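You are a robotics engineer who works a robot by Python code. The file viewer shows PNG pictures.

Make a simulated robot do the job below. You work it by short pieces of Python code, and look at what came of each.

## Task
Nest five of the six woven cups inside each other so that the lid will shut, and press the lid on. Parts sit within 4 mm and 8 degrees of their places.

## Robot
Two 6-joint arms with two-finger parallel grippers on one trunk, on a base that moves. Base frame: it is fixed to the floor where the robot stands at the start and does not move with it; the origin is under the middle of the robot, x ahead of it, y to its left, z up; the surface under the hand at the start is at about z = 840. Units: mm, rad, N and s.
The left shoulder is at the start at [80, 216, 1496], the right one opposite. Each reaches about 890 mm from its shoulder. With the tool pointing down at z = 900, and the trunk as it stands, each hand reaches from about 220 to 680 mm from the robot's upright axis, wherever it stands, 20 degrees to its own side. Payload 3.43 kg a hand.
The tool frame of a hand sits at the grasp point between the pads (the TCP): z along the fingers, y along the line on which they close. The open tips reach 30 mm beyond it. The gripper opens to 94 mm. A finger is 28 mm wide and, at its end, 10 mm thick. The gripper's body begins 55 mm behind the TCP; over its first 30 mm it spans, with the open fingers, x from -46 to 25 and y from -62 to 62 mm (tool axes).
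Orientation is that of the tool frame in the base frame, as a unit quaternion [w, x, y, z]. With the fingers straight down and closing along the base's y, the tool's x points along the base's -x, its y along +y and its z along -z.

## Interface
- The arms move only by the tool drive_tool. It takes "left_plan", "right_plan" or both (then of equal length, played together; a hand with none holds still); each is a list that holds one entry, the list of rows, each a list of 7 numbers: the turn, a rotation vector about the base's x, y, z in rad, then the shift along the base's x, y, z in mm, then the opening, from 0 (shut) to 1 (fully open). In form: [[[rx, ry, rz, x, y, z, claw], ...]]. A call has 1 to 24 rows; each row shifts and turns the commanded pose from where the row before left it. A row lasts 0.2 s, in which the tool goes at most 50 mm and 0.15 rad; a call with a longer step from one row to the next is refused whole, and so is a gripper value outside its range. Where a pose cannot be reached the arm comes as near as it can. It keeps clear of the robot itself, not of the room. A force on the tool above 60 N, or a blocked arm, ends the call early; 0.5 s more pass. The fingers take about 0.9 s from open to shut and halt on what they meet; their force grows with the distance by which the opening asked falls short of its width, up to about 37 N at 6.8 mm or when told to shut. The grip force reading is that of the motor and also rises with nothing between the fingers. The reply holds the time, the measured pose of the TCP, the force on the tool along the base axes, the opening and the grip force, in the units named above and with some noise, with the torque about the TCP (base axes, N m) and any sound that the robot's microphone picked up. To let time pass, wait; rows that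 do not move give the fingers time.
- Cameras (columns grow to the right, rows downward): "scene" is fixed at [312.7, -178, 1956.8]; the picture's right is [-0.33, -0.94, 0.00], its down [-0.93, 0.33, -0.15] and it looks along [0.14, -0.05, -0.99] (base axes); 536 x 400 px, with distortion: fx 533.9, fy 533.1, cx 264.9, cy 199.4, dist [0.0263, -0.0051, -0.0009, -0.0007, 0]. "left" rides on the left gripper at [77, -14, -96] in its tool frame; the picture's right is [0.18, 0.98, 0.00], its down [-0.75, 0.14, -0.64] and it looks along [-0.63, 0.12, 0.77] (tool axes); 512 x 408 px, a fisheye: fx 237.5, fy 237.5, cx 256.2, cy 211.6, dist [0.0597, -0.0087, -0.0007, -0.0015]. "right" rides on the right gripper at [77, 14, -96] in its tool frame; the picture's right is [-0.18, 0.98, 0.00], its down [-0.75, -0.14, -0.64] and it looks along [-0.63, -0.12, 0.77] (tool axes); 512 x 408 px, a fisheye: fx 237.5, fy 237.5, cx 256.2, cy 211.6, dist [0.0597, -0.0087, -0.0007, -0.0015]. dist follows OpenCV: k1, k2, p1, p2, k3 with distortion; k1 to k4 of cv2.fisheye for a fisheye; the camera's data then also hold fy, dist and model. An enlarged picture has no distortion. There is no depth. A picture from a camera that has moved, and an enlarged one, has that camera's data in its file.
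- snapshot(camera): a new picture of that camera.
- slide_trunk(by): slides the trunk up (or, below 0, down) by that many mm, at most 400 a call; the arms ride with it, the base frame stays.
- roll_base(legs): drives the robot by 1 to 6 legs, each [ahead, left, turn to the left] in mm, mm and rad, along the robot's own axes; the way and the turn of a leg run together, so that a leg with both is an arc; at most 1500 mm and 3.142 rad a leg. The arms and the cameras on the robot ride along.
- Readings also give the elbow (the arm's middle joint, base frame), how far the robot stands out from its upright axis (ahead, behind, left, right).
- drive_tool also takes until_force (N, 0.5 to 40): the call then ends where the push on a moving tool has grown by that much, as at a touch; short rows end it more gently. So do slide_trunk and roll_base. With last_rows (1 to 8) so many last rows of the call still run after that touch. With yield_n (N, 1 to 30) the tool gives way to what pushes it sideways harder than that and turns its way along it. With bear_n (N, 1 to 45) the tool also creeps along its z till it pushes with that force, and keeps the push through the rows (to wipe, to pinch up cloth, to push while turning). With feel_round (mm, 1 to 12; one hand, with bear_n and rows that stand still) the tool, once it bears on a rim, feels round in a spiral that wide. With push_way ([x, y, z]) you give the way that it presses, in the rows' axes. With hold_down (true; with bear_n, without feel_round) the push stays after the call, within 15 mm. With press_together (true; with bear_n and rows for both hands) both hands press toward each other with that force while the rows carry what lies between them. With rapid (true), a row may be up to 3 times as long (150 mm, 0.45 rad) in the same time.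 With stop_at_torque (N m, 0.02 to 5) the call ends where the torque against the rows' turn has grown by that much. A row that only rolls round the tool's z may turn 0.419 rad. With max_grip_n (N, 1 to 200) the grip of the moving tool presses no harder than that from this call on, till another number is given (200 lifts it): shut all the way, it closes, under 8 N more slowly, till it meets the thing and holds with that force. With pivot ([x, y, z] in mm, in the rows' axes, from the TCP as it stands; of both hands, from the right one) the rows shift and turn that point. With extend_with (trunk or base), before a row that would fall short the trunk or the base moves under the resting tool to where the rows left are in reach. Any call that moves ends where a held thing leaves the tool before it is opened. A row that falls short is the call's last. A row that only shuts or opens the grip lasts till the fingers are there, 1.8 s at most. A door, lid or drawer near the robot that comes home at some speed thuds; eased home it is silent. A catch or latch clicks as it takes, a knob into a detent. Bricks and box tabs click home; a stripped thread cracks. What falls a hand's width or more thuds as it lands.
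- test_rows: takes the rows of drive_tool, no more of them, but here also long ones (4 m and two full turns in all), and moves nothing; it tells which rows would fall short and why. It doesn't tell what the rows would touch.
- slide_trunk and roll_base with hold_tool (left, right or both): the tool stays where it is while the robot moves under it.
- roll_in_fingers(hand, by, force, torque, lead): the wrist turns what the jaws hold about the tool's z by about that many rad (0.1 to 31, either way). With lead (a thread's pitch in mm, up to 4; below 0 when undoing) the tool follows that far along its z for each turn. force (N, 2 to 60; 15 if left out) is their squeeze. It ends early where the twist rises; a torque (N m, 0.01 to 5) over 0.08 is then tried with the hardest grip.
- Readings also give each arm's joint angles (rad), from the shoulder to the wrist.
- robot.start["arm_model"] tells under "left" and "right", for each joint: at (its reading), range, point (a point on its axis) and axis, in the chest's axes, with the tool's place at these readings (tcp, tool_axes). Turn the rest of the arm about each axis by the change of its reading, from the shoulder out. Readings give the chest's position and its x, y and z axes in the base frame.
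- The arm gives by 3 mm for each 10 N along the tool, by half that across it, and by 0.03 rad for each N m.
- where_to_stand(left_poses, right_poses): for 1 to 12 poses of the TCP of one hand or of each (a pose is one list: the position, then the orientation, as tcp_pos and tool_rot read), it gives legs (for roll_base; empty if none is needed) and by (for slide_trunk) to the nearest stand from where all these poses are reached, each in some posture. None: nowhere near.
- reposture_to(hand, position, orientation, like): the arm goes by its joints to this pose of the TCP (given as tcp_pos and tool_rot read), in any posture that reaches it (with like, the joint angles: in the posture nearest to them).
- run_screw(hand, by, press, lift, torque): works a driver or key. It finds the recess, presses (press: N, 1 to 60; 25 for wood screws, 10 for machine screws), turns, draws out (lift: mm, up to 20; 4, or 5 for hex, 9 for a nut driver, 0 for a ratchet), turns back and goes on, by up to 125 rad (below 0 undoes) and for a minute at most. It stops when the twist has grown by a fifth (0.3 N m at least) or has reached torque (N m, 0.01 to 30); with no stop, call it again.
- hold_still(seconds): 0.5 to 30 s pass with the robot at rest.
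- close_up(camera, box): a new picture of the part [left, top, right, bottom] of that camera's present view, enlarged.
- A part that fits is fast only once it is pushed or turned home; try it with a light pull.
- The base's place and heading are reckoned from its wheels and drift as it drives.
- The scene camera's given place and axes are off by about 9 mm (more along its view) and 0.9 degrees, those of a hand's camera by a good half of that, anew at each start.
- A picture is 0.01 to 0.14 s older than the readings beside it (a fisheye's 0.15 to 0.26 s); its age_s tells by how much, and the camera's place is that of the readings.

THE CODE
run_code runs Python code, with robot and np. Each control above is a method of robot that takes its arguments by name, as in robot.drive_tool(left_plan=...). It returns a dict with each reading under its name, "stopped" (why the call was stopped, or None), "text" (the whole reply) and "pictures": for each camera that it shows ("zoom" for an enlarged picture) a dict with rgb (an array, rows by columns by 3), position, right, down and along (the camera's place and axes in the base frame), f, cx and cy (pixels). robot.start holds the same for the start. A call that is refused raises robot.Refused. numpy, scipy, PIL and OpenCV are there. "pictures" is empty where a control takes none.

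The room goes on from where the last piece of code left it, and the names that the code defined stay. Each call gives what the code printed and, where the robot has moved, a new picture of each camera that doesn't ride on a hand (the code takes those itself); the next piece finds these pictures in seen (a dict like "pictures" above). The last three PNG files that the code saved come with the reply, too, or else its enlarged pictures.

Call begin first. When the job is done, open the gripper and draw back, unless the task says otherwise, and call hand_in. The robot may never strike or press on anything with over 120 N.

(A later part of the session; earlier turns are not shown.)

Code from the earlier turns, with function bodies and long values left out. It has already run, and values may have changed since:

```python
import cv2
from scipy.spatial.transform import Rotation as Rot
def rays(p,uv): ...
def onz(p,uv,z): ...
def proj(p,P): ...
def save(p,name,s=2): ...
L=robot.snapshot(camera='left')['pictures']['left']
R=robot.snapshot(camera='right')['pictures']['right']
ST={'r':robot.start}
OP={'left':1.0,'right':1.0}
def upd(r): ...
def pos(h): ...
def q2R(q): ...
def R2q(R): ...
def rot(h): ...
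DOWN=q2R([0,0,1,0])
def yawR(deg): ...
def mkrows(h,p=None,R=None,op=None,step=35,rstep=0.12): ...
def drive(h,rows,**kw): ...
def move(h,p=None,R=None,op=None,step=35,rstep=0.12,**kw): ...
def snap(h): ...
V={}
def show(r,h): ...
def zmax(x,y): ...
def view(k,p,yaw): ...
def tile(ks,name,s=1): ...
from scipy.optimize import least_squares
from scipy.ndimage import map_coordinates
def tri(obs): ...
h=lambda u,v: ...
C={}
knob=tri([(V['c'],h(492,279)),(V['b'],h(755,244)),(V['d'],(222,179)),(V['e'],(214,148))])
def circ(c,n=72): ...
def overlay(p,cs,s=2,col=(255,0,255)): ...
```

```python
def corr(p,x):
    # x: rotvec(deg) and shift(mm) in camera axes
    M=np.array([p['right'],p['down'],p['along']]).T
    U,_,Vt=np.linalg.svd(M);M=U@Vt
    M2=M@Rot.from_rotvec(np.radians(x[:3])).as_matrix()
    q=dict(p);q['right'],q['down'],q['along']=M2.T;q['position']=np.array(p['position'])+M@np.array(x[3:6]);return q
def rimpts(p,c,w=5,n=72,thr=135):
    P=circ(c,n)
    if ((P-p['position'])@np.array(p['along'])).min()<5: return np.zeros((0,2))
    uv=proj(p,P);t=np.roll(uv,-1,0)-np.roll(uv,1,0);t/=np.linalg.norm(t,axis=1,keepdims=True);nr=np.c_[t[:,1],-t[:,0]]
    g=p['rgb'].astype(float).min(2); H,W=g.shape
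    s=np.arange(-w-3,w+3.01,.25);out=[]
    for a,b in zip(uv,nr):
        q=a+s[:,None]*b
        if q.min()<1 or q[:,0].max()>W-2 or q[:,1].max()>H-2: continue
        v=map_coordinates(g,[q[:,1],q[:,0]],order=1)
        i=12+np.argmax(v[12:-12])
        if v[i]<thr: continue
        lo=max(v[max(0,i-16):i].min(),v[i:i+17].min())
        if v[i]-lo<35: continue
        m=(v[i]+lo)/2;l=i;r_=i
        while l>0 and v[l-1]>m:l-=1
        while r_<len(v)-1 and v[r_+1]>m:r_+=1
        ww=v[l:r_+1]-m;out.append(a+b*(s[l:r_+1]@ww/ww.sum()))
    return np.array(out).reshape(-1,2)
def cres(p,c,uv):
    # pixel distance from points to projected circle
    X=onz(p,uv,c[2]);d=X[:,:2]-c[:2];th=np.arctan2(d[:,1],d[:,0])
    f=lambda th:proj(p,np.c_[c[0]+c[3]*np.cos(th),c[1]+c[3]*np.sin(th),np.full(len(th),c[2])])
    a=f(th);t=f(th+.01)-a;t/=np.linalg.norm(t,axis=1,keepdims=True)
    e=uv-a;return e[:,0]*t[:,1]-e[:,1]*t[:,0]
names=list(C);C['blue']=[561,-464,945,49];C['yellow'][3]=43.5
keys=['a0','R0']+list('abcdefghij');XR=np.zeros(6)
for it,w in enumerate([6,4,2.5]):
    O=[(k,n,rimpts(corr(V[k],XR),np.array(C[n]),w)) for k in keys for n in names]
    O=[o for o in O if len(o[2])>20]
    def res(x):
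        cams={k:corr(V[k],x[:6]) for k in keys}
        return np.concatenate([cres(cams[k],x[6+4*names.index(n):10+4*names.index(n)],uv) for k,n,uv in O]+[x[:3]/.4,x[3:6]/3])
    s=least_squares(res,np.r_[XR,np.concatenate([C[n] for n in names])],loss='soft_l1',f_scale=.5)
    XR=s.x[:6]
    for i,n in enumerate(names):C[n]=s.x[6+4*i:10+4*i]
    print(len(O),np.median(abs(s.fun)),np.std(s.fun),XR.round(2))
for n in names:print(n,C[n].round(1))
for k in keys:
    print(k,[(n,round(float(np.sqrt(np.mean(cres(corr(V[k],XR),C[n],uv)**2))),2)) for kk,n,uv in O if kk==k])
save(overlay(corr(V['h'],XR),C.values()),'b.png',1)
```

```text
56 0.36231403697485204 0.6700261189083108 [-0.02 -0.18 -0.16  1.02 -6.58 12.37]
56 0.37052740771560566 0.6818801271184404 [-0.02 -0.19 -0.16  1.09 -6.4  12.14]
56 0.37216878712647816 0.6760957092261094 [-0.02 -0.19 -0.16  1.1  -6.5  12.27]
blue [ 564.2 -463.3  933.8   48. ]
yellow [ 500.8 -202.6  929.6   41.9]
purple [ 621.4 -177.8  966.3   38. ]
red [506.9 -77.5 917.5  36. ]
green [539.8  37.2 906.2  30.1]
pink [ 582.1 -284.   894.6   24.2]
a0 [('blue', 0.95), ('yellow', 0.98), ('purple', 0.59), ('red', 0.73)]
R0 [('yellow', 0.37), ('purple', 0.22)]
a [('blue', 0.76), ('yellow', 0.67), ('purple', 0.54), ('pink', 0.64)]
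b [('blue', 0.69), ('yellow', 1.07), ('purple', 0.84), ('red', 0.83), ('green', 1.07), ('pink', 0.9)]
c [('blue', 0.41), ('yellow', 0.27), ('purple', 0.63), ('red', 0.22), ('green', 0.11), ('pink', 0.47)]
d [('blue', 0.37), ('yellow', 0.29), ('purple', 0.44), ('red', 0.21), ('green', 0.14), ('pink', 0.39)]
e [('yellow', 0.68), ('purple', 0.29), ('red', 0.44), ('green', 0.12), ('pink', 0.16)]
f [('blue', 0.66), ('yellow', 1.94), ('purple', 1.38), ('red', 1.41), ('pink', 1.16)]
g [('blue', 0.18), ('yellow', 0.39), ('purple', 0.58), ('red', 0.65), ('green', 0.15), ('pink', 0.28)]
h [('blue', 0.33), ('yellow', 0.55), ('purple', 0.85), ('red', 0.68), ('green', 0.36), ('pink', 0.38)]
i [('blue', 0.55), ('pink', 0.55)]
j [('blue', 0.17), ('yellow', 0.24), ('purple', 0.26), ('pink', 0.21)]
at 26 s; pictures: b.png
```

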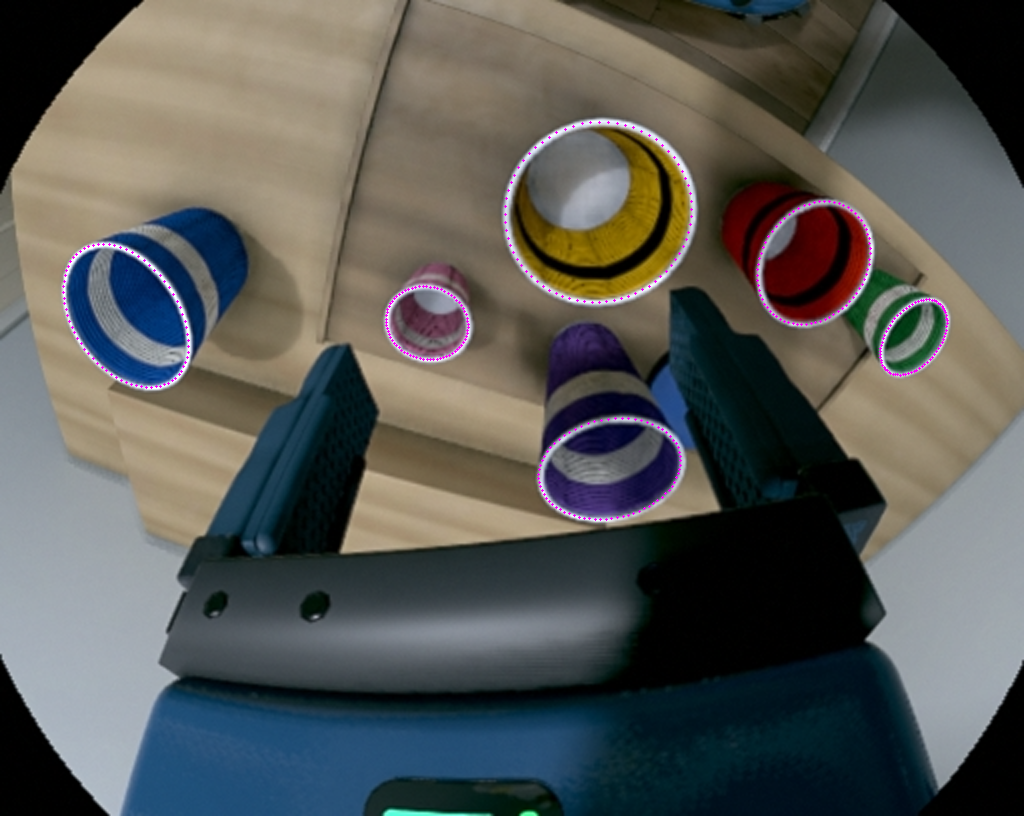

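```python
def viewR(k,p,R):
    move('right',p,R); upd(robot.hold_still(seconds=0.7)); V[k]=snap('right'); V[k]['tcp']=pos('right'); V[k]['R']=rot('right')
E=lambda ax,d:Rot.from_euler(ax,d,degrees=True)
viewR('k',[564,-463,1030],yawR(0))
viewR('l',[564,-463,1030],yawR(80))
viewR('m',[564,-463,1030],yawR(0))
viewR('n',[564,-463,1030],yawR(-80))
viewR('o',[564,-463,1030],yawR(-150))
move('right',[564,-463,1030],yawR(-70))
viewR('p',[520,-463,1020],E('y',-30)*DOWN)
viewR('q',[564,-500,1030],E('x',28)*DOWN)
viewR('r',[564,-430,1030],E('x',-25)*DOWN)
viewR('s',[564,-463,1030],yawR(0))
tile('klno','a.png');tile('pqrs','b.png')
```

```text
t 27.2 right pos [564.9, -466.3, 1028.9] rv [ 0.1  0.  -0.1] F [0.2, -0.3, 0.7] T [0.0, 0.02, -0.05] gap 94.3 gf 0.0 stop None
t 30.8 right pos [563.0, -459.2, 1029.0] rv [ 0.2  0.4 80.5] F [0.3, -0.6, 0.0] T [0.01, 0.03, -0.03] gap 94.3 gf 0.1 stop None
t 34.4 right pos [563.5, -463.2, 1031.4] rv [-0.2  0.1 -0.5] F [0.0, 0.6, 0.4] T [-0.02, -0.01, -0.02] gap 94.3 gf 0.0 stop None
t 37.9 right pos [564.6, -464.2, 1030.6] rv [ -0.1  -0.4 -79.9] F [0.8, -0.8, -0.1] T [0.0, 0.01, -0.01] gap 94.3 gf 0.1 stop None
t 41.1 right pos [564.2, -462.0, 1030.9] rv [   0.     0.3 -150.1] F [0.1, 0.1, -0.5] T [-0.01, 0.0, -0.01] gap 94.3 gf 0.1 stop None
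t 44.6 right pos [563.0, -462.2, 1030.8] rv [  0.   -0.2 -70. ] F [0.9, 0.8, 0.4] T [-0.01, 0.04, -0.01] gap 94.3 gf 0.0 stop None
t 47.3 right pos [520.2, -464.8, 1019.0] rv [  0.  -29.9  -0.1] F [0.1, -0.3, 0.6] T [0.01, 0.03, 0.0] gap 94.3 gf 0.1 stop None
t 50.5 right pos [565.6, -499.9, 1029.8] rv [28.2  0.2 -0.1] F [0.8, -0.3, -0.5] T [-0.02, -0.03, 0.04] gap 94.3 gf 0.0 stop None
t 53.3 right pos [564.3, -430.5, 1030.9] rv [-25.2   0.    0.1] F [1.1, 1.1, 0.6] T [0.04, 0.02, -0.02] gap 94.3 gf 0.0 stop None
t 55.3 right pos [562.8, -462.3, 1028.1] rv [ 0.5  0.  -0.3] F [0.1, 0.7, -0.6] T [-0.01, 0.03, 0.01] gap 94.3 gf 0.0 stop None
at 56 s; pictures: scene, a.png, b.png
```

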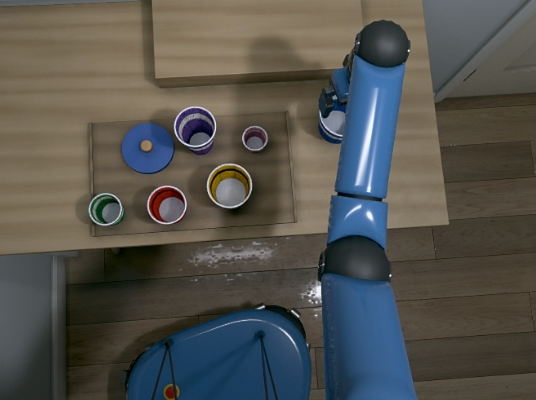

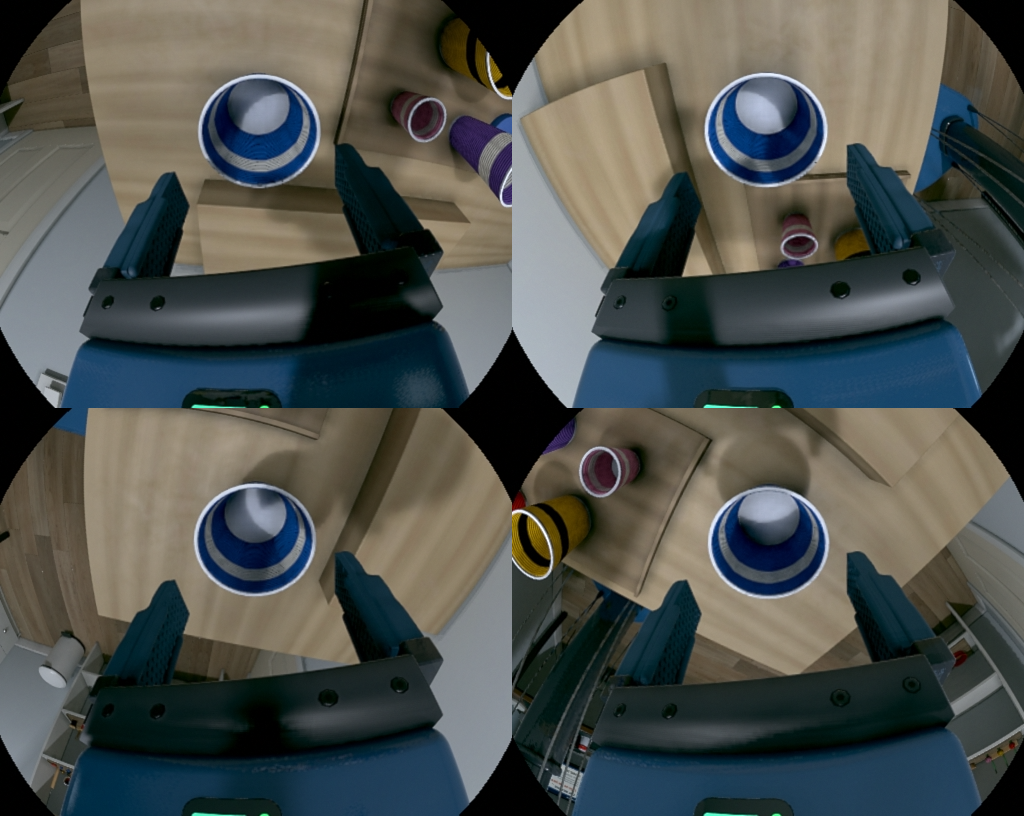

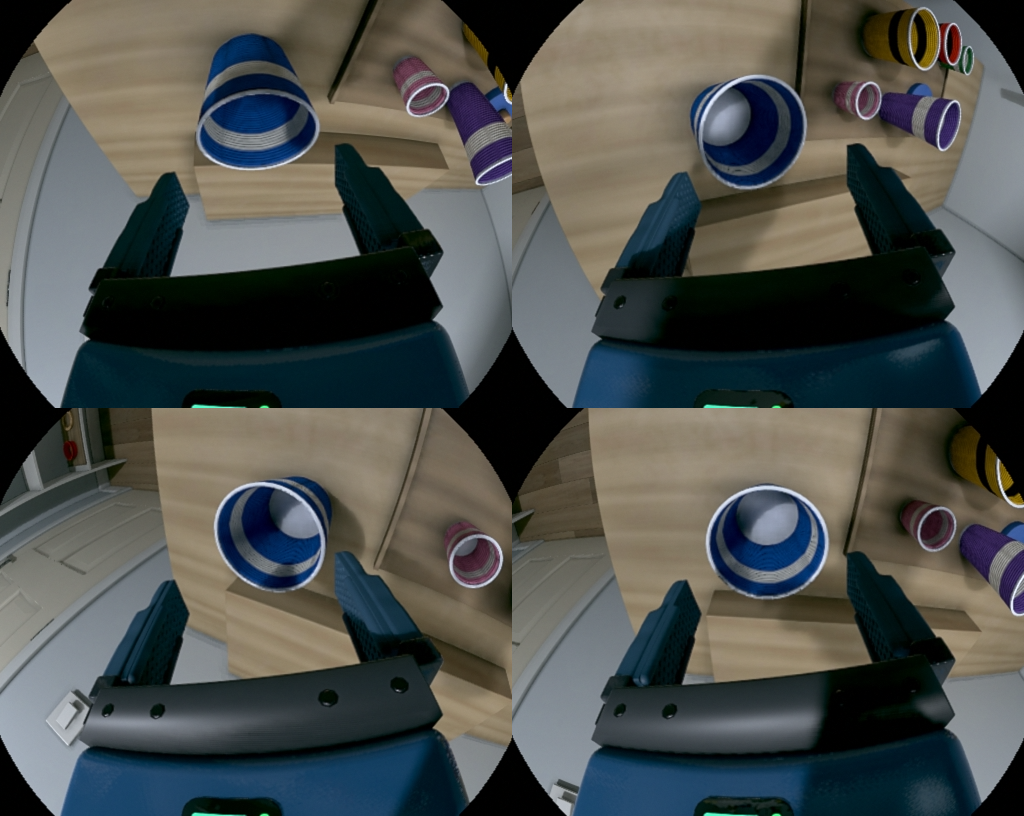

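```python
import time;t0=time.time()
keys=['a0','R0']+list('abcdefghijklmnopqrs')
XR=np.zeros(6)
for n in names: C[n][2]+=11
NU={k:np.zeros(6) for k in keys}
def fitall(w):
    global XR
    O=[(k,n,rimpts(corr(V[k],XR+NU[k]),np.array(C[n]),w,n=48)) for k in keys for n in names]
    O=[o for o in O if len(o[2])>18]
    from scipy.sparse import lil_matrix
    nk=len(keys);m=sum(len(o[2]) for o in O)+6+6*nk;S=lil_matrix((m,30+6*nk));i=0
    for k,n,uv in O:
        j=names.index(n);kk=keys.index(k);S[i:i+len(uv),:6]=1;S[i:i+len(uv),6+4*j:10+4*j]=1;S[i:i+len(uv),30+6*kk:36+6*kk]=1;i+=len(uv)
    for j in range(6):S[i+j,j]=1
    for j in range(6*nk):S[i+6+j,30+j]=1
    def res(x):
        nu=x[30:].reshape(-1,6)
        cams={k:corr(V[k],x[:6]+nu[i]) for i,k in enumerate(keys)}
        return np.concatenate([cres(cams[k],x[6+4*names.index(n):10+4*names.index(n)],uv) for k,n,uv in O]+[x[:3]/.5*.5,x[3:6]/4*.5,(nu/[.12,.12,.12,.4,.4,.4]*.5).ravel()])
    s=least_squares(res,np.r_[XR,np.concatenate([C[n] for n in names]),np.concatenate([NU[k] for k in keys])],loss='soft_l1',f_scale=.7,jac_sparsity=S,x_scale='jac',max_nfev=25,tr_options=dict(atol=1e-10,btol=1e-10,maxiter=2000))
    XR=s.x[:6]
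    for i,n in enumerate(names):C[n]=s.x[6+4*i:10+4*i]
    for i,k in enumerate(keys):NU[k]=s.x[30+6*i:36+6*i]
    print(len(O),np.median(abs(s.fun)),np.std(s.fun),XR.round(2),time.time()-t0)
fitall(5);fitall(2.5)
for n in names:print(n,C[n].round(1))
for k in keys:print(k,NU[k].round(2))
```

```text
77 0.08250331852866537 0.21574277922268467 [ 0.13 -0.03 -0.14  0.75  1.58  3.59] 13.990007400512695
77 0.0799027026336567 0.15686712328494976 [ 0.12 -0.03 -0.14  0.76  1.61  3.46] 19.06777548789978
blue [ 564.6 -463.2  944.8   48. ]
yellow [ 500.8 -202.6  941.6   41.9]
purple [ 621.6 -177.4  977.9   38. ]
red [506.8 -77.4 929.8  36. ]
green [539.6  37.5 918.   30.2]
pink [ 582.3 -283.8  905.7   24.3]
a0 [-0.04 -0.02  0.05  1.34  0.48  0.31]
R0 [-0.05 -0.13 -0.04 -0.1   0.12  0.25]
a [ 0.04 -0.01 -0.06 -0.63 -0.35 -0.36]
b [-0.02  0.1   0.05  0.67 -0.31 -0.06]
c [-0.05 -0.04 -0.   -0.09  0.45 -0.67]
d [ 0.    0.01 -0.07 -0.26  0.35 -0.86]
e [-0.05 -0.14  0.03  0.09  0.26  0.54]
f [ 0.06 -0.05  0.04  2.2   0.02  0.19]
g [ 0.02 -0.   -0.01 -0.58 -0.24  0.15]
h [ 0.06 -0.08  0.07 -0.56 -0.18  0.63]
i [-0.05  0.08  0.01  0.2  -0.02  0.27]
j [-0.03 -0.03  0.05 -0.2  -0.23  0.71]
k [-0.07  0.05  0.05  0.32  0.05  0.07]
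l [-0.06  0.01 -0.18 -0.34  0.32  0.64]
m [ 0.04  0.05  0.01  0.08 -0.06 -0.63]
n [ 0.05  0.27  0.06  0.62 -0.14 -0.6 ]
o [ 0.02  0.   -0.13  0.59  0.09  0.31]
p [-0.05 -0.09 -0.02 -0.41  0.19 -0.05]
q [ 0.1   0.05  0.05 -0.19 -0.39 -0.33]
r [ 0.07 -0.03 -0.06 -0.19 -0.49 -0.18]
s [ 0.01  0.1   0.03 -0.13  0.12 -0.82]
at 56 s; pictures: none, as the robot has not moved
```

```python
def cam(k): return corr(V[k],XR+NU.get(k,0))
CMD={'p':pos('right'),'R':DOWN}
F={}
F[94]=robot.close_up(camera='right',box=[90,120,450,330])['pictures']['zoom']
r=drive('right',[[0,0,0,0,0,0,0.45]]); F[42]=robot.close_up(camera='right',box=[150,110,400,310])['pictures']['zoom']
r=drive('right',[[0,0,0,0,0,0,0.0]]); F[0]=robot.close_up(camera='right',box=[150,110,400,310])['pictures']['zoom']
def bright(a,g=.55): return (255*(a/255.)**g).astype(np.uint8)
def toolpts(P,h='right'): return pos(h)+rot(h).apply(np.array(P,float))
def fingerbox(g):
    P=[]
    for s in(-1,1):
        for x in(-14,14):
            for y in(g/2,g/2+10):
                for z in np.arange(0,31,5):P.append([x,s*y,z])
    return toolpts(P)
print({k:v for k,v in F[0].items() if k!='rgb'})
def corrZ(z,full,x):
    # apply the mount correction of the full camera to an enlarged picture
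    M=np.array([full['right'],full['down'],full['along']]).T;q=corr(full,x);M2=np.array([q['right'],q['down'],q['along']]).T
    A=M2@np.linalg.inv(M);o=dict(z)
    for k in('right','down','along'):o[k]=A@np.array(z[k])
    o['position']=np.array(z['position'])+q['position']-np.array(full['position']);return o
full=snap('right')
for g,nm in((42.3,'a.png'),(0,'b.png')):
    z=corrZ(F[int(g)],full,XR);z['rgb']=bright(z['rgb']);save(overlay(z,[fingerbox(g)]),nm,1)
```

```text
t 56.9 right pos [564.0, -461.2, 1027.8] rv [ 0.2  0.1 -0.3] F [0.0, 1.0, -0.2] T [-0.01, 0.01, -0.01] gap 42.1 gf 0.1 stop None
t 58.2 right pos [563.7, -461.4, 1027.9] rv [ 0.1 -0.2 -0.5] F [0.4, -0.2, 0.4] T [-0.01, -0.02, -0.01] gap 0.0 gf 26.5 stop None
{'position': array([ 486.7, -448.6, 1124.1]), 'right': array([0.1893, 0.9819, 0.0033]), 'down': array([ 0.7506, -0.1469,  0.6442]), 'along': array([ 0.6331, -0.1195, -0.7649]), 'f': 420.3, 'cx': 210.3, 'cy': 259.7, 'age_s': 0.211}
at 58 s; pictures: scene, a.png, b.png
```

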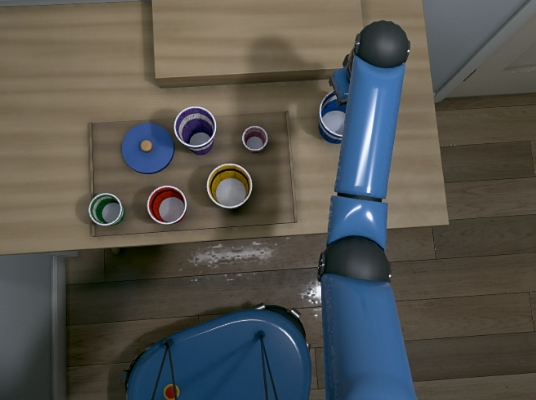

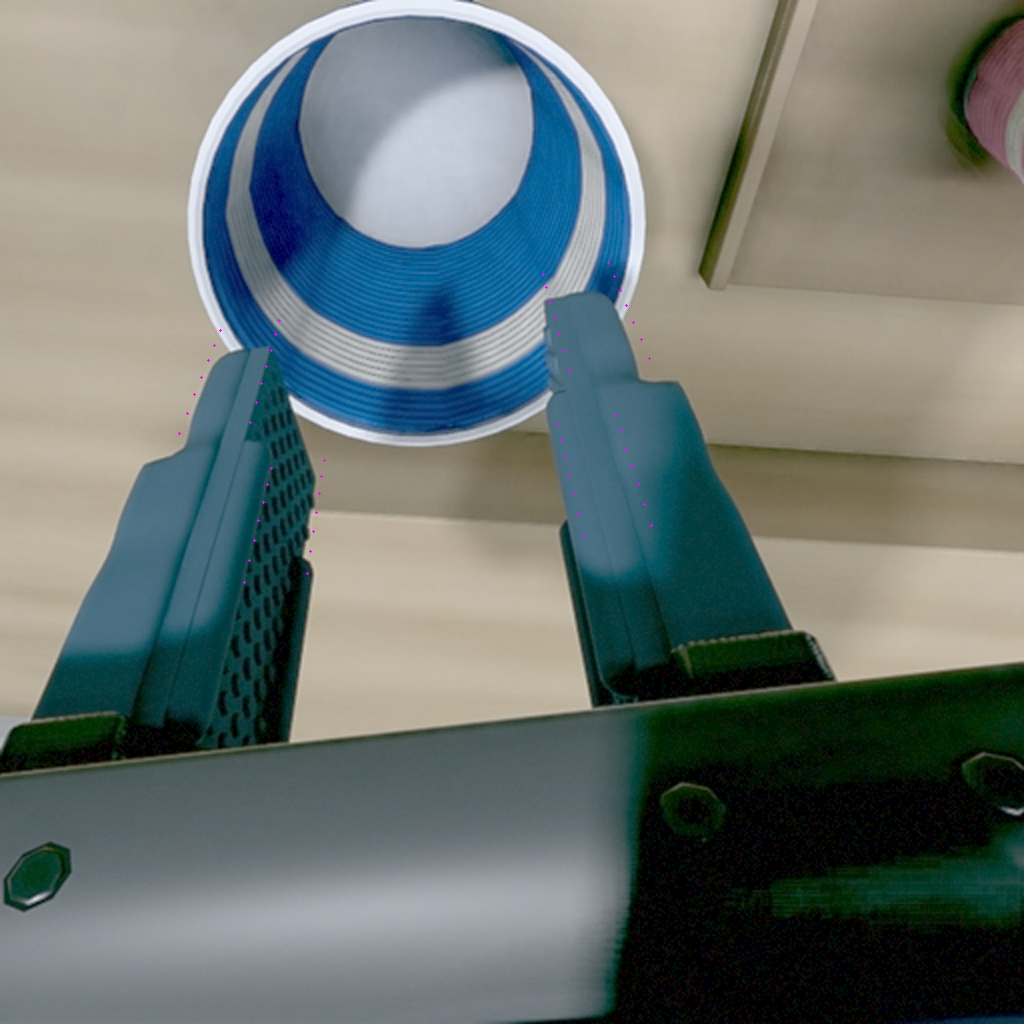

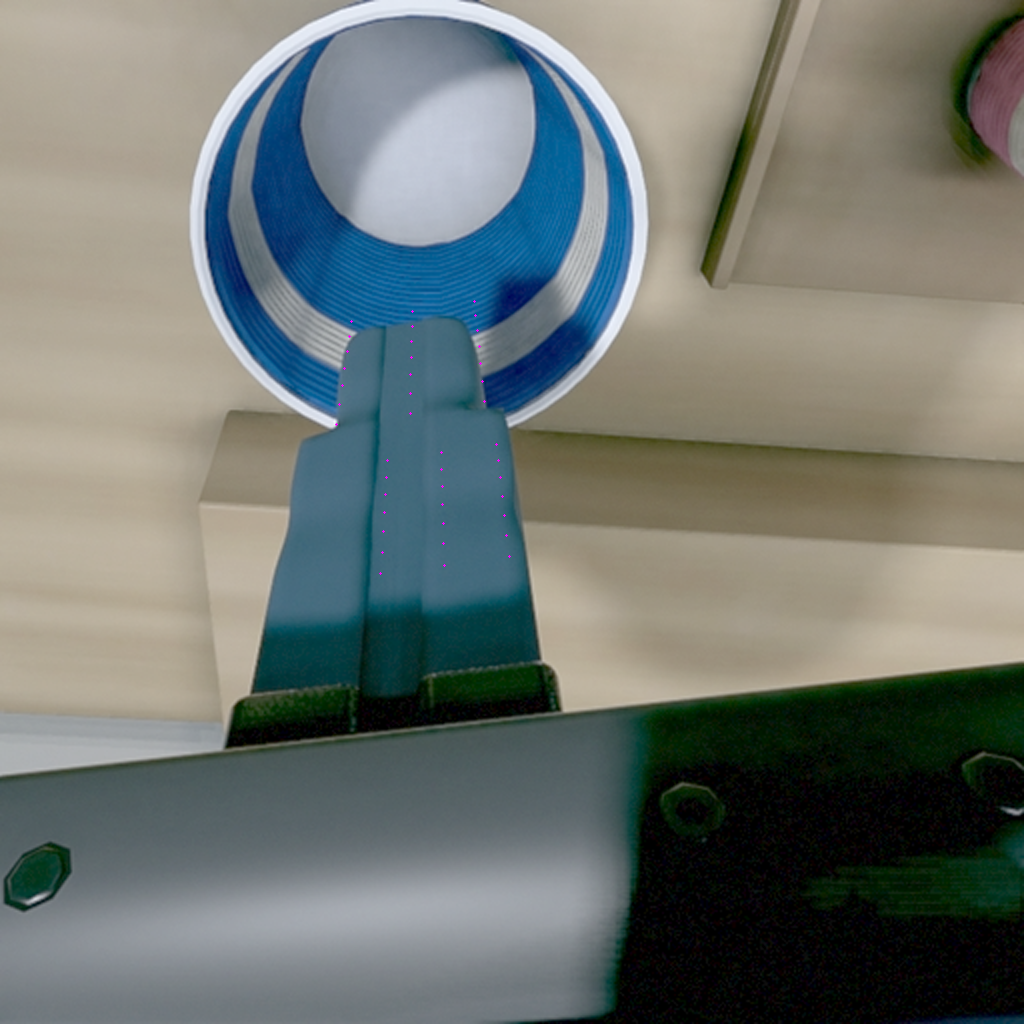

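```python
def edgepts(p,c,chan,w=5,n=48,minjump=.25,sign=1,mask=None):
    P=circ(c,n)
    if ((P-p['position'])@np.array(p['along'])).min()<5: return np.zeros((0,2))
    uv=proj(p,P);cc=proj(p,c[:3])[0];t=np.roll(uv,-1,0)-np.roll(uv,1,0);t/=np.linalg.norm(t,axis=1,keepdims=True);nr=np.c_[t[:,1],-t[:,0]]
    nr*=np.sign(((uv-cc)*nr).sum(1))[:,None]
    H,W=chan.shape;s=np.arange(-w-2,w+2.01,.25);out=[]
    for j,(a,b) in enumerate(zip(uv,nr)):
        if mask is not None and not mask[j]: continue
        q=a+s[:,None]*b
        if q.min()<1 or q[:,0].max()>W-2 or q[:,1].max()>H-2: continue
        v=sign*map_coordinates(chan,[q[:,1],q[:,0]],order=1)
        d=v[8:]-v[:-8];i=np.argmax(d)
        if d[i]<minjump or i<2 or i>len(d)-3: continue
        out.append(a+b*s[i+4])
    return np.array(out).reshape(-1,2)
def chroma(p):
    a=p['rgb'].astype(float);return (a.max(2)-a.min(2))/(a.max(2)+15)
FL={}
for n,r0 in zip(['blue','yellow','red','green','pink'],[36,31,26,22,17]):
    c=np.array([*C[n][:2],845 if n=='blue' else 852,r0])
    for w in(5,2.5):
        O=[]
        for k in keys:
            p=cam(k);P=circ(c,48);o=p['position'];X=o+(P-o)*((C[n][2]-o[2])/(c[2]-o[2]))
            m=np.hypot(*(X[:,:2]-C[n][:2]).T)<C[n][3]-7
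            uv=edgepts(p,c,chroma(p),w,mask=m,minjump=.12)
            if len(uv)>6:O.append((p,uv))
        s=least_squares(lambda x:np.concatenate([cres(p,x,uv) for p,uv in O]),c,loss='soft_l1',f_scale=.4);c=s.x
    FL[n]=c;print(n,len(O),c.round(1),np.median(abs(s.fun)).round(2),'rim',C[n].round(1))
```

```text
blue 11 [ 565.  -463.1  848.    36. ] 0.25 rim [ 564.6 -463.2  944.8   48. ]
yellow 6 [ 501.1 -202.5  857.6   31.3] 0.21 rim [ 500.8 -202.6  941.6   41.9]
red 7 [507.  -77.4 857.7  26.9] 0.22 rim [506.8 -77.4 929.8  36. ]
green 4 [539.7  36.5 859.3  22.9] 0.2 rim [539.6  37.5 918.   30.2]
pink 8 [ 582.3 -283.7  857.1   18. ] 0.24 rim [ 582.3 -283.8  905.7   24.3]
at 58 s; pictures: none, as the robot has not moved
```

```python
def settle(h='right',n=3):
    ps=[];rs=[]
    for i in range(n):
        r=upd(robot.hold_still(seconds=0.5));ps.append(pos(h));rs.append(rot(h).as_quat())
    p=np.mean(ps,0);R=Rot.from_quat(rs).mean()
    ST['r']=dict(r);ST['r'][h+'_tcp_pos']=p.round(2).tolist();ST['r'][h+'_tool_rot']=R2q(R);return p,R
def fine(p,R,h='right',tol=0.7,it=3,gain=.8):
    for i in range(it+1):
        q,Q=settle(h,2);e=np.array(p)-q;rv=(R*Q.inv()).as_rotvec()
        if (np.linalg.norm(e)<tol and np.linalg.norm(rv)<.006) or i==it:break
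        upd(robot.drive_tool(**{h+'_plan':[[[*map(float,rv*gain),*map(float,e*gain),OP[h]]]]}))
    print('fine',i,q.round(1),'err',e.round(1),np.degrees(rv).round(2))
def look(h='right'):
    p=corr(snap(h),XR);
    # put the camera at the averaged pose
    return p
def fitrim(p,c,free=(0,1),w=(5,2.5),thr=135):
    c=np.array(c,float);free=list(free)
    for ww in w:
        uv=rimpts(p,c,ww,thr=thr)
        def f(x):
            d=c.copy();d[free]=x;return cres(p,d,uv)
        s=least_squares(f,c[free],loss='soft_l1',f_scale=.3);c[free]=s.x
    return c,len(uv),round(float(np.median(abs(s.fun))),2)
move('right',[540,-330,1030],DOWN,op=0.3)
y=C['yellow']
move('right',[y[0],y[1],1020],DOWN);move('right',[y[0],y[1],985],DOWN);fine([y[0],y[1],985],DOWN)
p=look();print(fitrim(p,y),y.round(1));save(overlay(p,[y]),'a.png',1)
```

```text
t 59.6 right pos [540.5, -329.9, 1031.5] rv [0.1 0.2 0.1] F [0.6, -0.1, 0.0] T [0.02, 0.01, 0.01] gap 27.8 gf 0.0 stop None
t 60.9 right pos [499.4, -202.4, 1017.8] rv [-0.3  0.   0.1] F [0.1, -0.2, -0.7] T [0.02, -0.04, 0.01] gap 27.8 gf 0.0 stop None
t 61.6 right pos [501.0, -202.2, 987.7] rv [-0.2  0.1  0.1] F [0.3, 0.0, 0.1] T [0.03, 0.03, 0.01] gap 27.8 gf 0.1 stop None
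fine 3 [ 500.4 -201.8  984.9] err [ 0.4 -0.8  0.1] [0.23 0.23 0.34]
Traceback (most recent call last):
  File "code12", line 23, in f
    d=c.copy();d[free]=x;return cres(p,d,uv)
                                ~~~~^^^^^^^^
  File "code7", line 29, in cres
    X=onz(p,uv,c[2]);d=X[:,:2]-c[:2];th=np.arctan2(d[:,1],d[:,0])
  File "code2", line 14, in onz
    d=rays(p,uv); o=np.array(p['position'])
  File "code2", line 9, in rays
    elif m is not None and 'fish' in m: n=cv2.fisheye.undistortPoints(uv[:,None],K,np.array(p['dist']))[:,0]
                                          ~~~~~~~~~~~~~~~~~~~~~~~~~~~~~~~~~~~~~~~~~~~~~~~~~~~~~~~~~~~~~^^^^^
TypeError: 'NoneType' object is not subscriptable
at 67 s; pictures: scene
```

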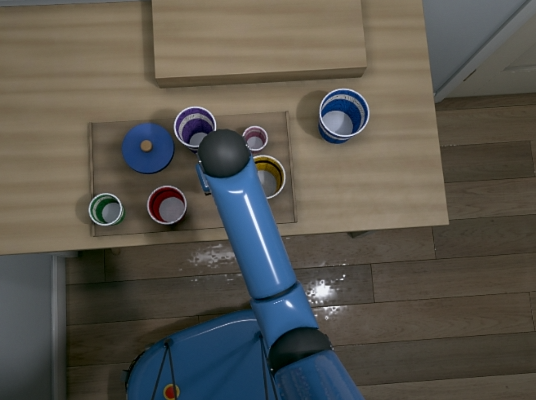

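```python
save(overlay(p,[y]),'a.png',1)
```

```text
at 67 s; pictures: a.png
```

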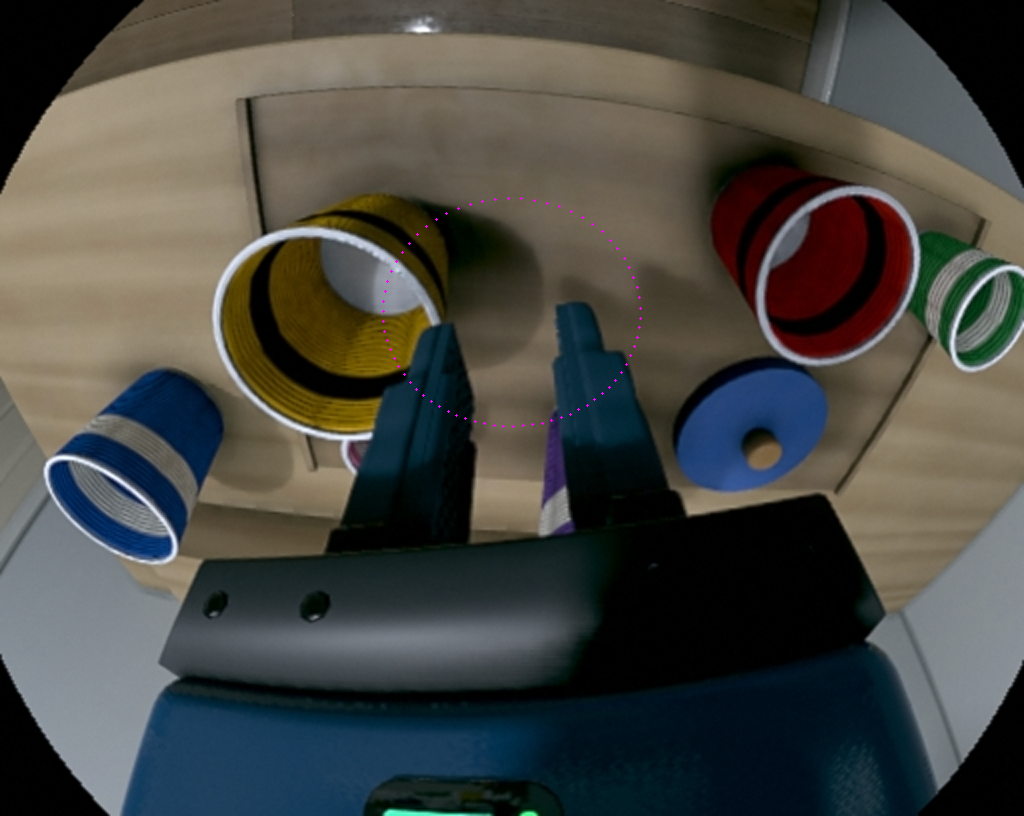

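```python
move('right',[500,-215,1030],DOWN);settle()
p=look()
c=[*onz(p,(170,85),941.6)[0],41.9]
print(c)
save(overlay(p,list(C.values())),'a.png',1)
robot.close_up(camera='scene',box=[70,70,390,250])
s=robot.snapshot(camera='scene')['pictures']['scene'];save(s,'b.png')
```

```text
t 68.2 right pos [500.5, -215.8, 1030.9] rv [-0.2  0.1  0.1] F [0.2, 0.5, 0.0] T [0.02, 0.0, 0.02] gap 27.8 gf 0.0 stop None
[np.float64(444.3974089850881), np.float64(-272.40740194059447), np.float64(941.6), 41.9]
at 70 s; pictures: scene, a.png, b.png
```

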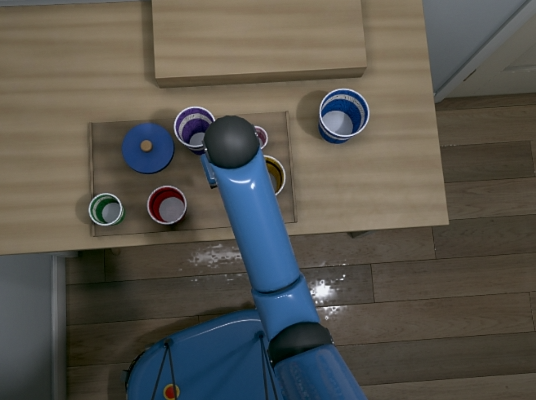

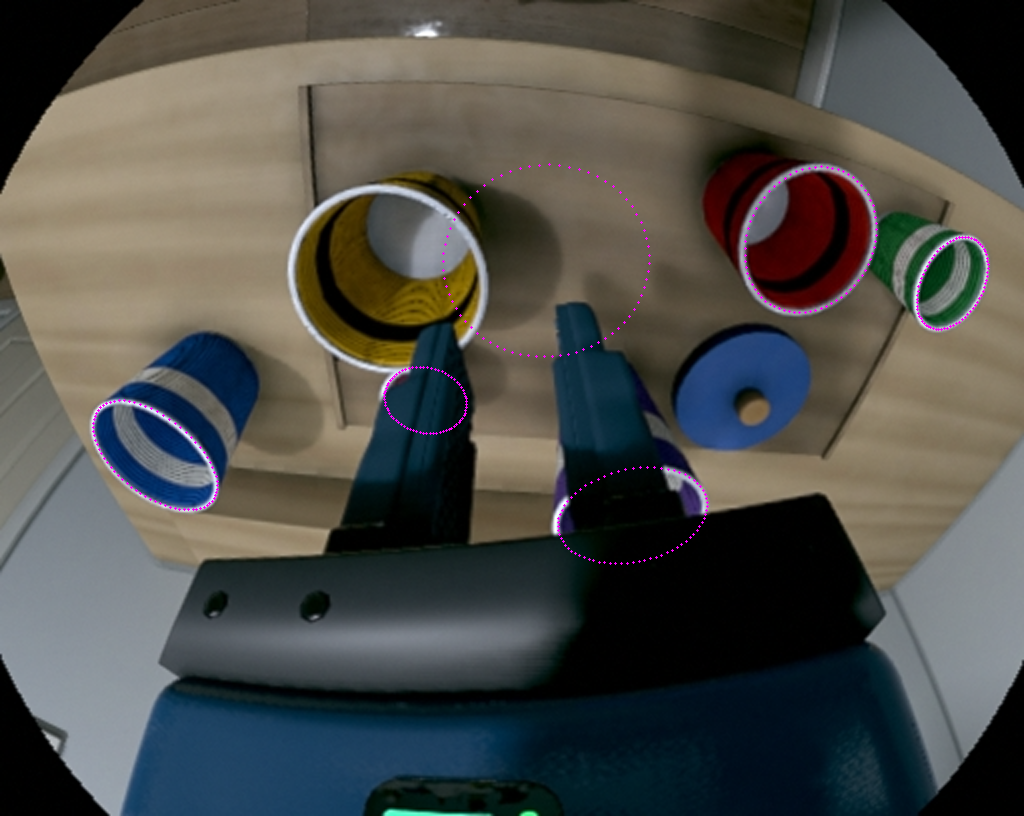

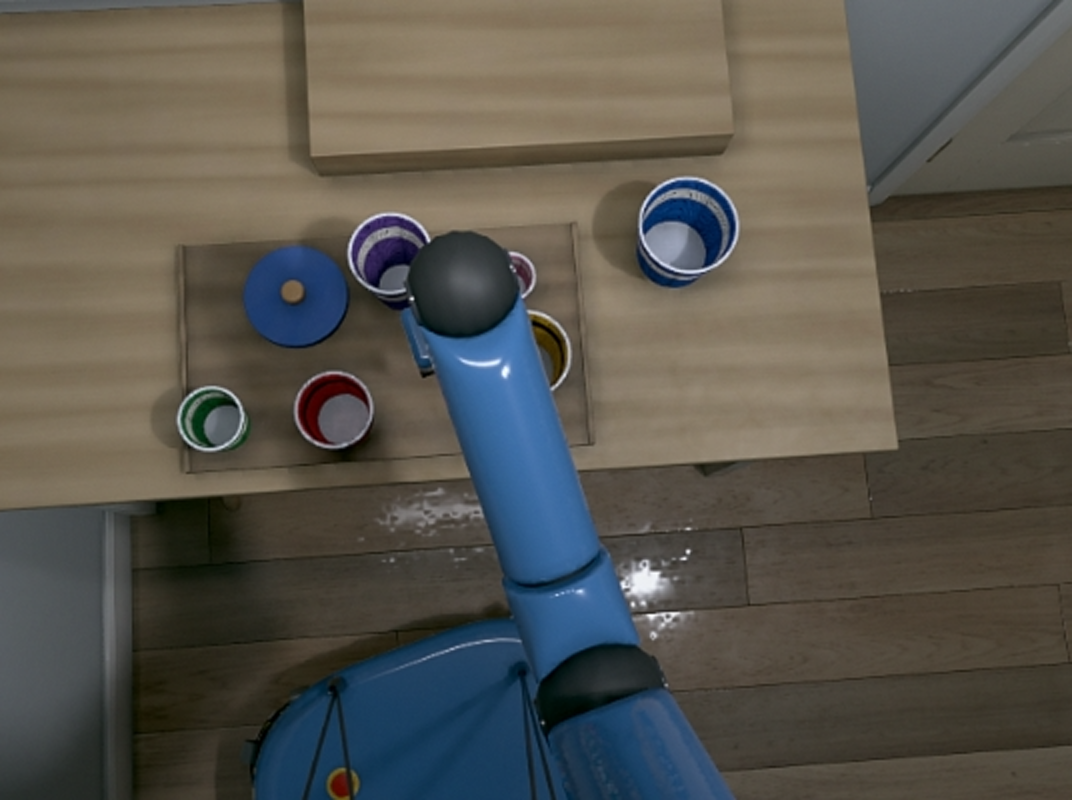

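```python
c=[*onz(p,h(388,277),941.6)[0],41.9]
c,n,e=fitrim(p,c,w=(7,3,2.5));print(c.round(1),n,e)
C['yellow']=y=c
move('right',[y[0],y[1],1000],DOWN);settle()
p=look();c,n,e=fitrim(p,y);print(c.round(1),n,e,p['position'].round(1),pos('right'));save(overlay(p,[c]),'a.png',1)
```

```text
[ 495.6 -270.7  941.6   41.9] 62 0.13
t 70.7 right pos [495.6, -271.2, 1000.0] rv [ 0.1 -0.5  0.3] F [-1.0, 0.6, -1.0] T [-0.01, 0.03, -0.04] gap 27.8 gf 0.0 stop None
[ 495.3 -269.8  941.6   41.9] 51 0.16 [ 423.2 -258.1 1093.8] [ 495.53 -271.43  999.97]
at 72 s; pictures: scene, a.png
```

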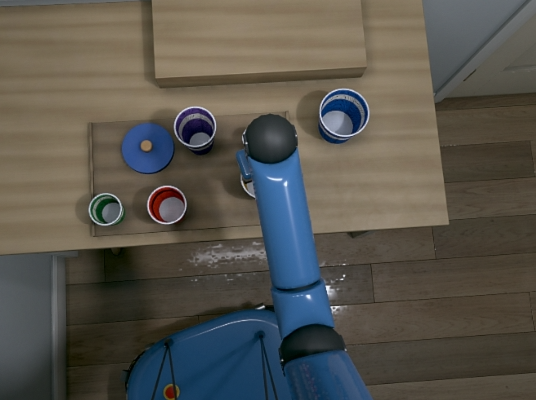

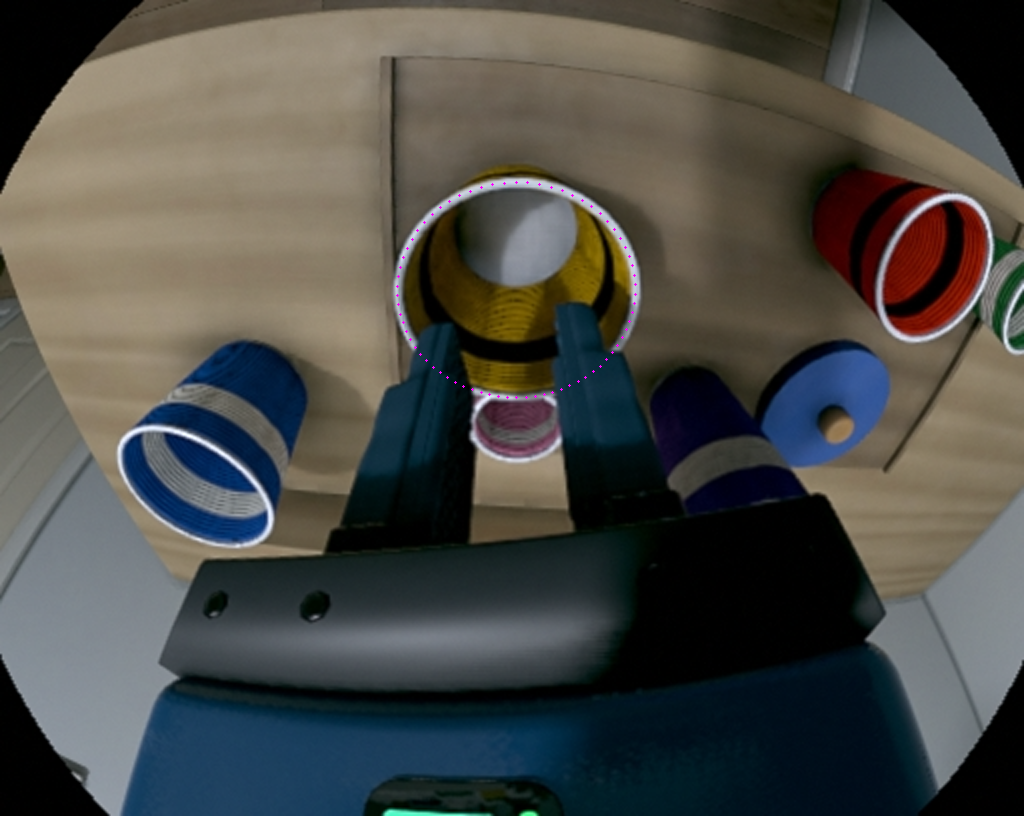

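```python
move('right',[495.4,-270.2,952],DOWN,step=10,until_force=4)
fine([495.4,-270.2,952],DOWN,tol=1,it=1)
def opento(g,h='right',**kw): return drive(h,[[0,0,0,0,0,0,g/94.3]],**kw)
for g in (44,48,52,56):
    r=opento(g)
    if r['right_grip_force']>5 or r['right_finger_gap']<g-1.8:break
p=look();print(fitrim(p,y,free=(0,1,2)));save(overlay(p,[y]),'a.png',1)
```

```text
t 74.5 right pos [495.5, -270.1, 954.6] rv [ 0.3  0.  -0.2] F [-0.1, 0.4, -1.1] T [0.03, 0.0, 0.05] gap 27.8 gf 0.0 stop None
fine 1 [ 494.8 -270.2  951. ] err [0.6 0.  1. ] [ 0.23 -0.11  0.23]
t 77.9 right pos [495.2, -271.2, 950.2] rv [-0.2  0.1 -0.2] F [-0.8, -1.3, -0.3] T [-0.02, 0.01, -0.01] gap 44.1 gf 0.0 stop None
t 78.6 right pos [494.4, -270.9, 951.2] rv [-0.2  0.1 -0.2] F [0.1, 0.6, 0.7] T [0.0, -0.04, 0.0] gap 48.0 gf 0.2 stop None
t 79.2 right pos [494.7, -270.9, 950.8] rv [-0.2  0.1 -0.2] F [0.3, -0.5, -0.7] T [0.01, 0.01, -0.01] gap 51.6 gf 0.0 stop None
t 79.6 right pos [494.9, -270.9, 951.4] rv [-0.2  0.2 -0.2] F [-0.5, 0.1, -0.6] T [0.02, -0.02, -0.03] gap 52.9 gf 0.1 stop None
(array([ 496.1272946 , -270.56874774,  944.05574824,   41.9       ]), 35, 0.17)
at 80 s; pictures: scene, a.png
```

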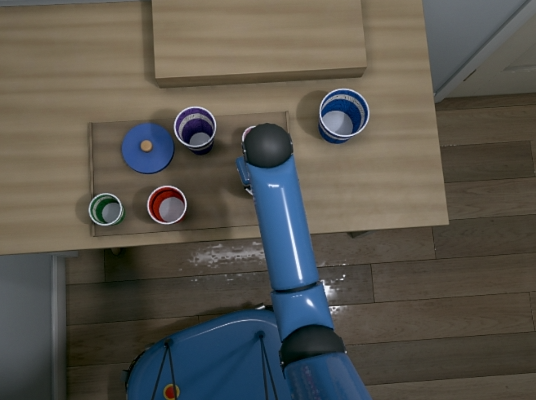

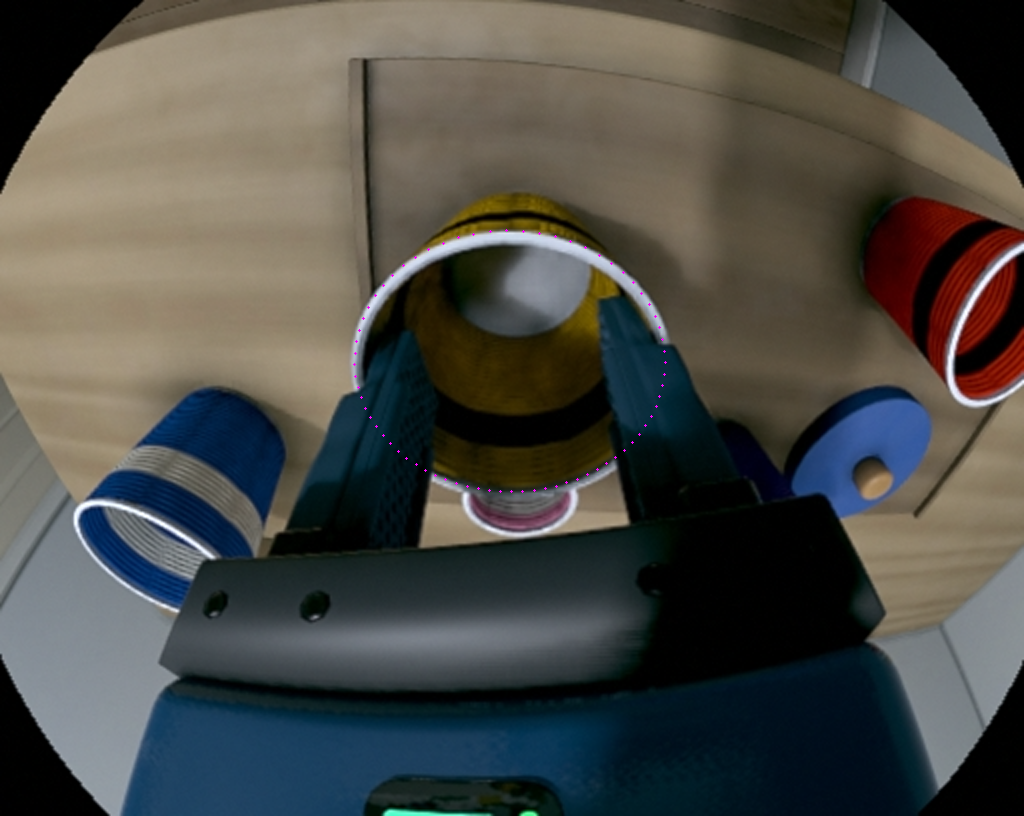

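```python
show(upd(robot.hold_still(seconds=1.5)),'right')
r=drive('right',[[0,0,0,0,0,3,OP['right']]]*4)
show(upd(robot.hold_still(seconds=1.5)),'right')
p=look();print(fitrim(p,y+[0,0,12,0],free=(0,1,2),w=(8,4,2.5)));save(overlay(p,[y]),'a.png',1)
```

```text
t 81.1 right pos [494.9, -270.9, 951.4] rv [-0.2  0.2 -0.2] F [-0.2, 1.0, -1.1] T [-0.04, 0.01, 0.0] gap 52.9 gf 0.0 stop None
t 82.2 right pos [494.6, -271.9, 962.3] rv [-0.2  0.2 -0.2] F [0.7, -0.5, 0.2] T [-0.05, -0.04, 0.0] gap 52.9 gf 0.1 stop None
t 83.7 right pos [494.7, -272.0, 962.2] rv [-0.2  0.2 -0.2] F [-0.9, -0.3, 0.2] T [0.0, 0.01, -0.03] gap 52.9 gf 0.0 stop None
(array([ 495.02116963, -270.16781731,  955.85931958,   41.9       ]), 35, 0.12)
at 84 s; pictures: scene, a.png
```

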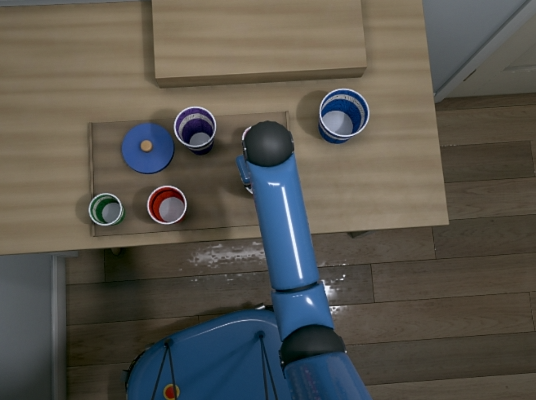

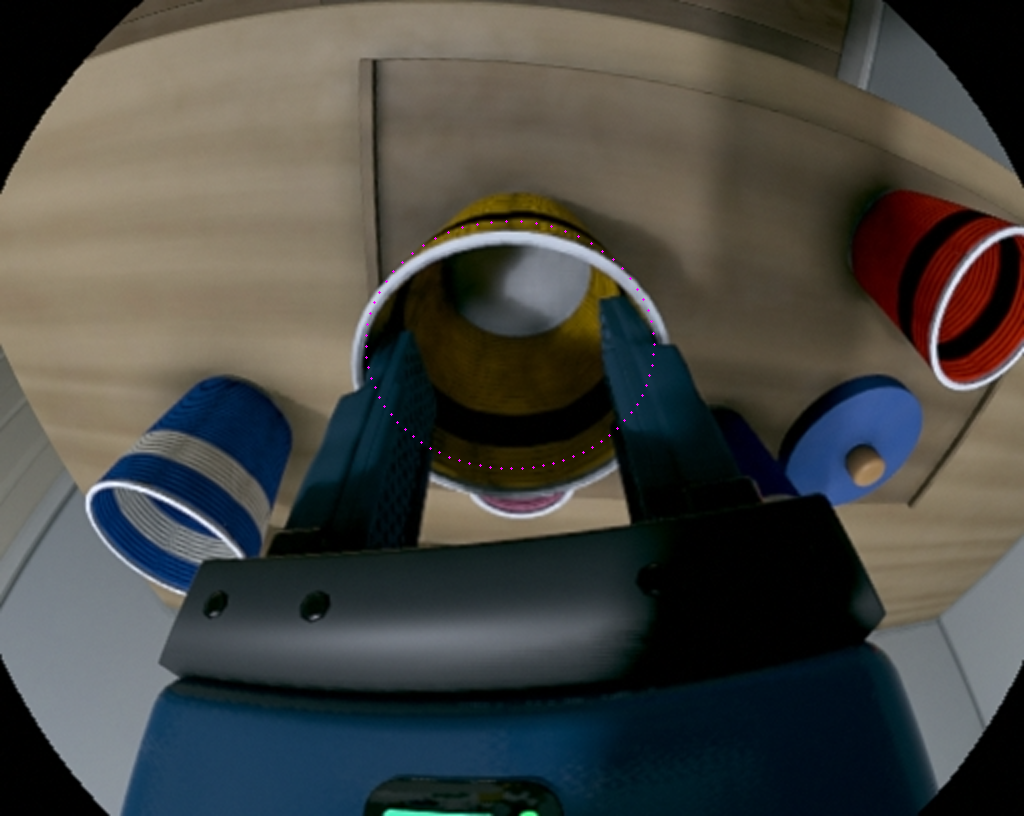

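```python
b=C['blue']
move('right',[497,-272,1035],DOWN,step=15)
move('right',[555,-335,1072],DOWN,step=15);settle(n=2)
p=look();print('blue',fitrim(p,b));save(overlay(p,[b]),'a.png',1)
```

```text
t 85.2 right pos [498.4, -270.3, 1036.2] rv [ 0.3  0.  -0.2] F [0.2, 1.0, 0.3] T [0.01, 0.02, 0.04] gap 52.9 gf 0.2 stop None
t 87.2 right pos [554.7, -335.1, 1071.3] rv [-0.1 -0.1  0.2] F [-0.2, 0.4, -0.4] T [0.0, 0.0, -0.02] gap 52.9 gf 0.1 stop None
blue (array([ 563.87691903, -463.36798715,  944.76627427,   47.96118849]), 66, 0.07)
at 88 s; pictures: scene, a.png
```

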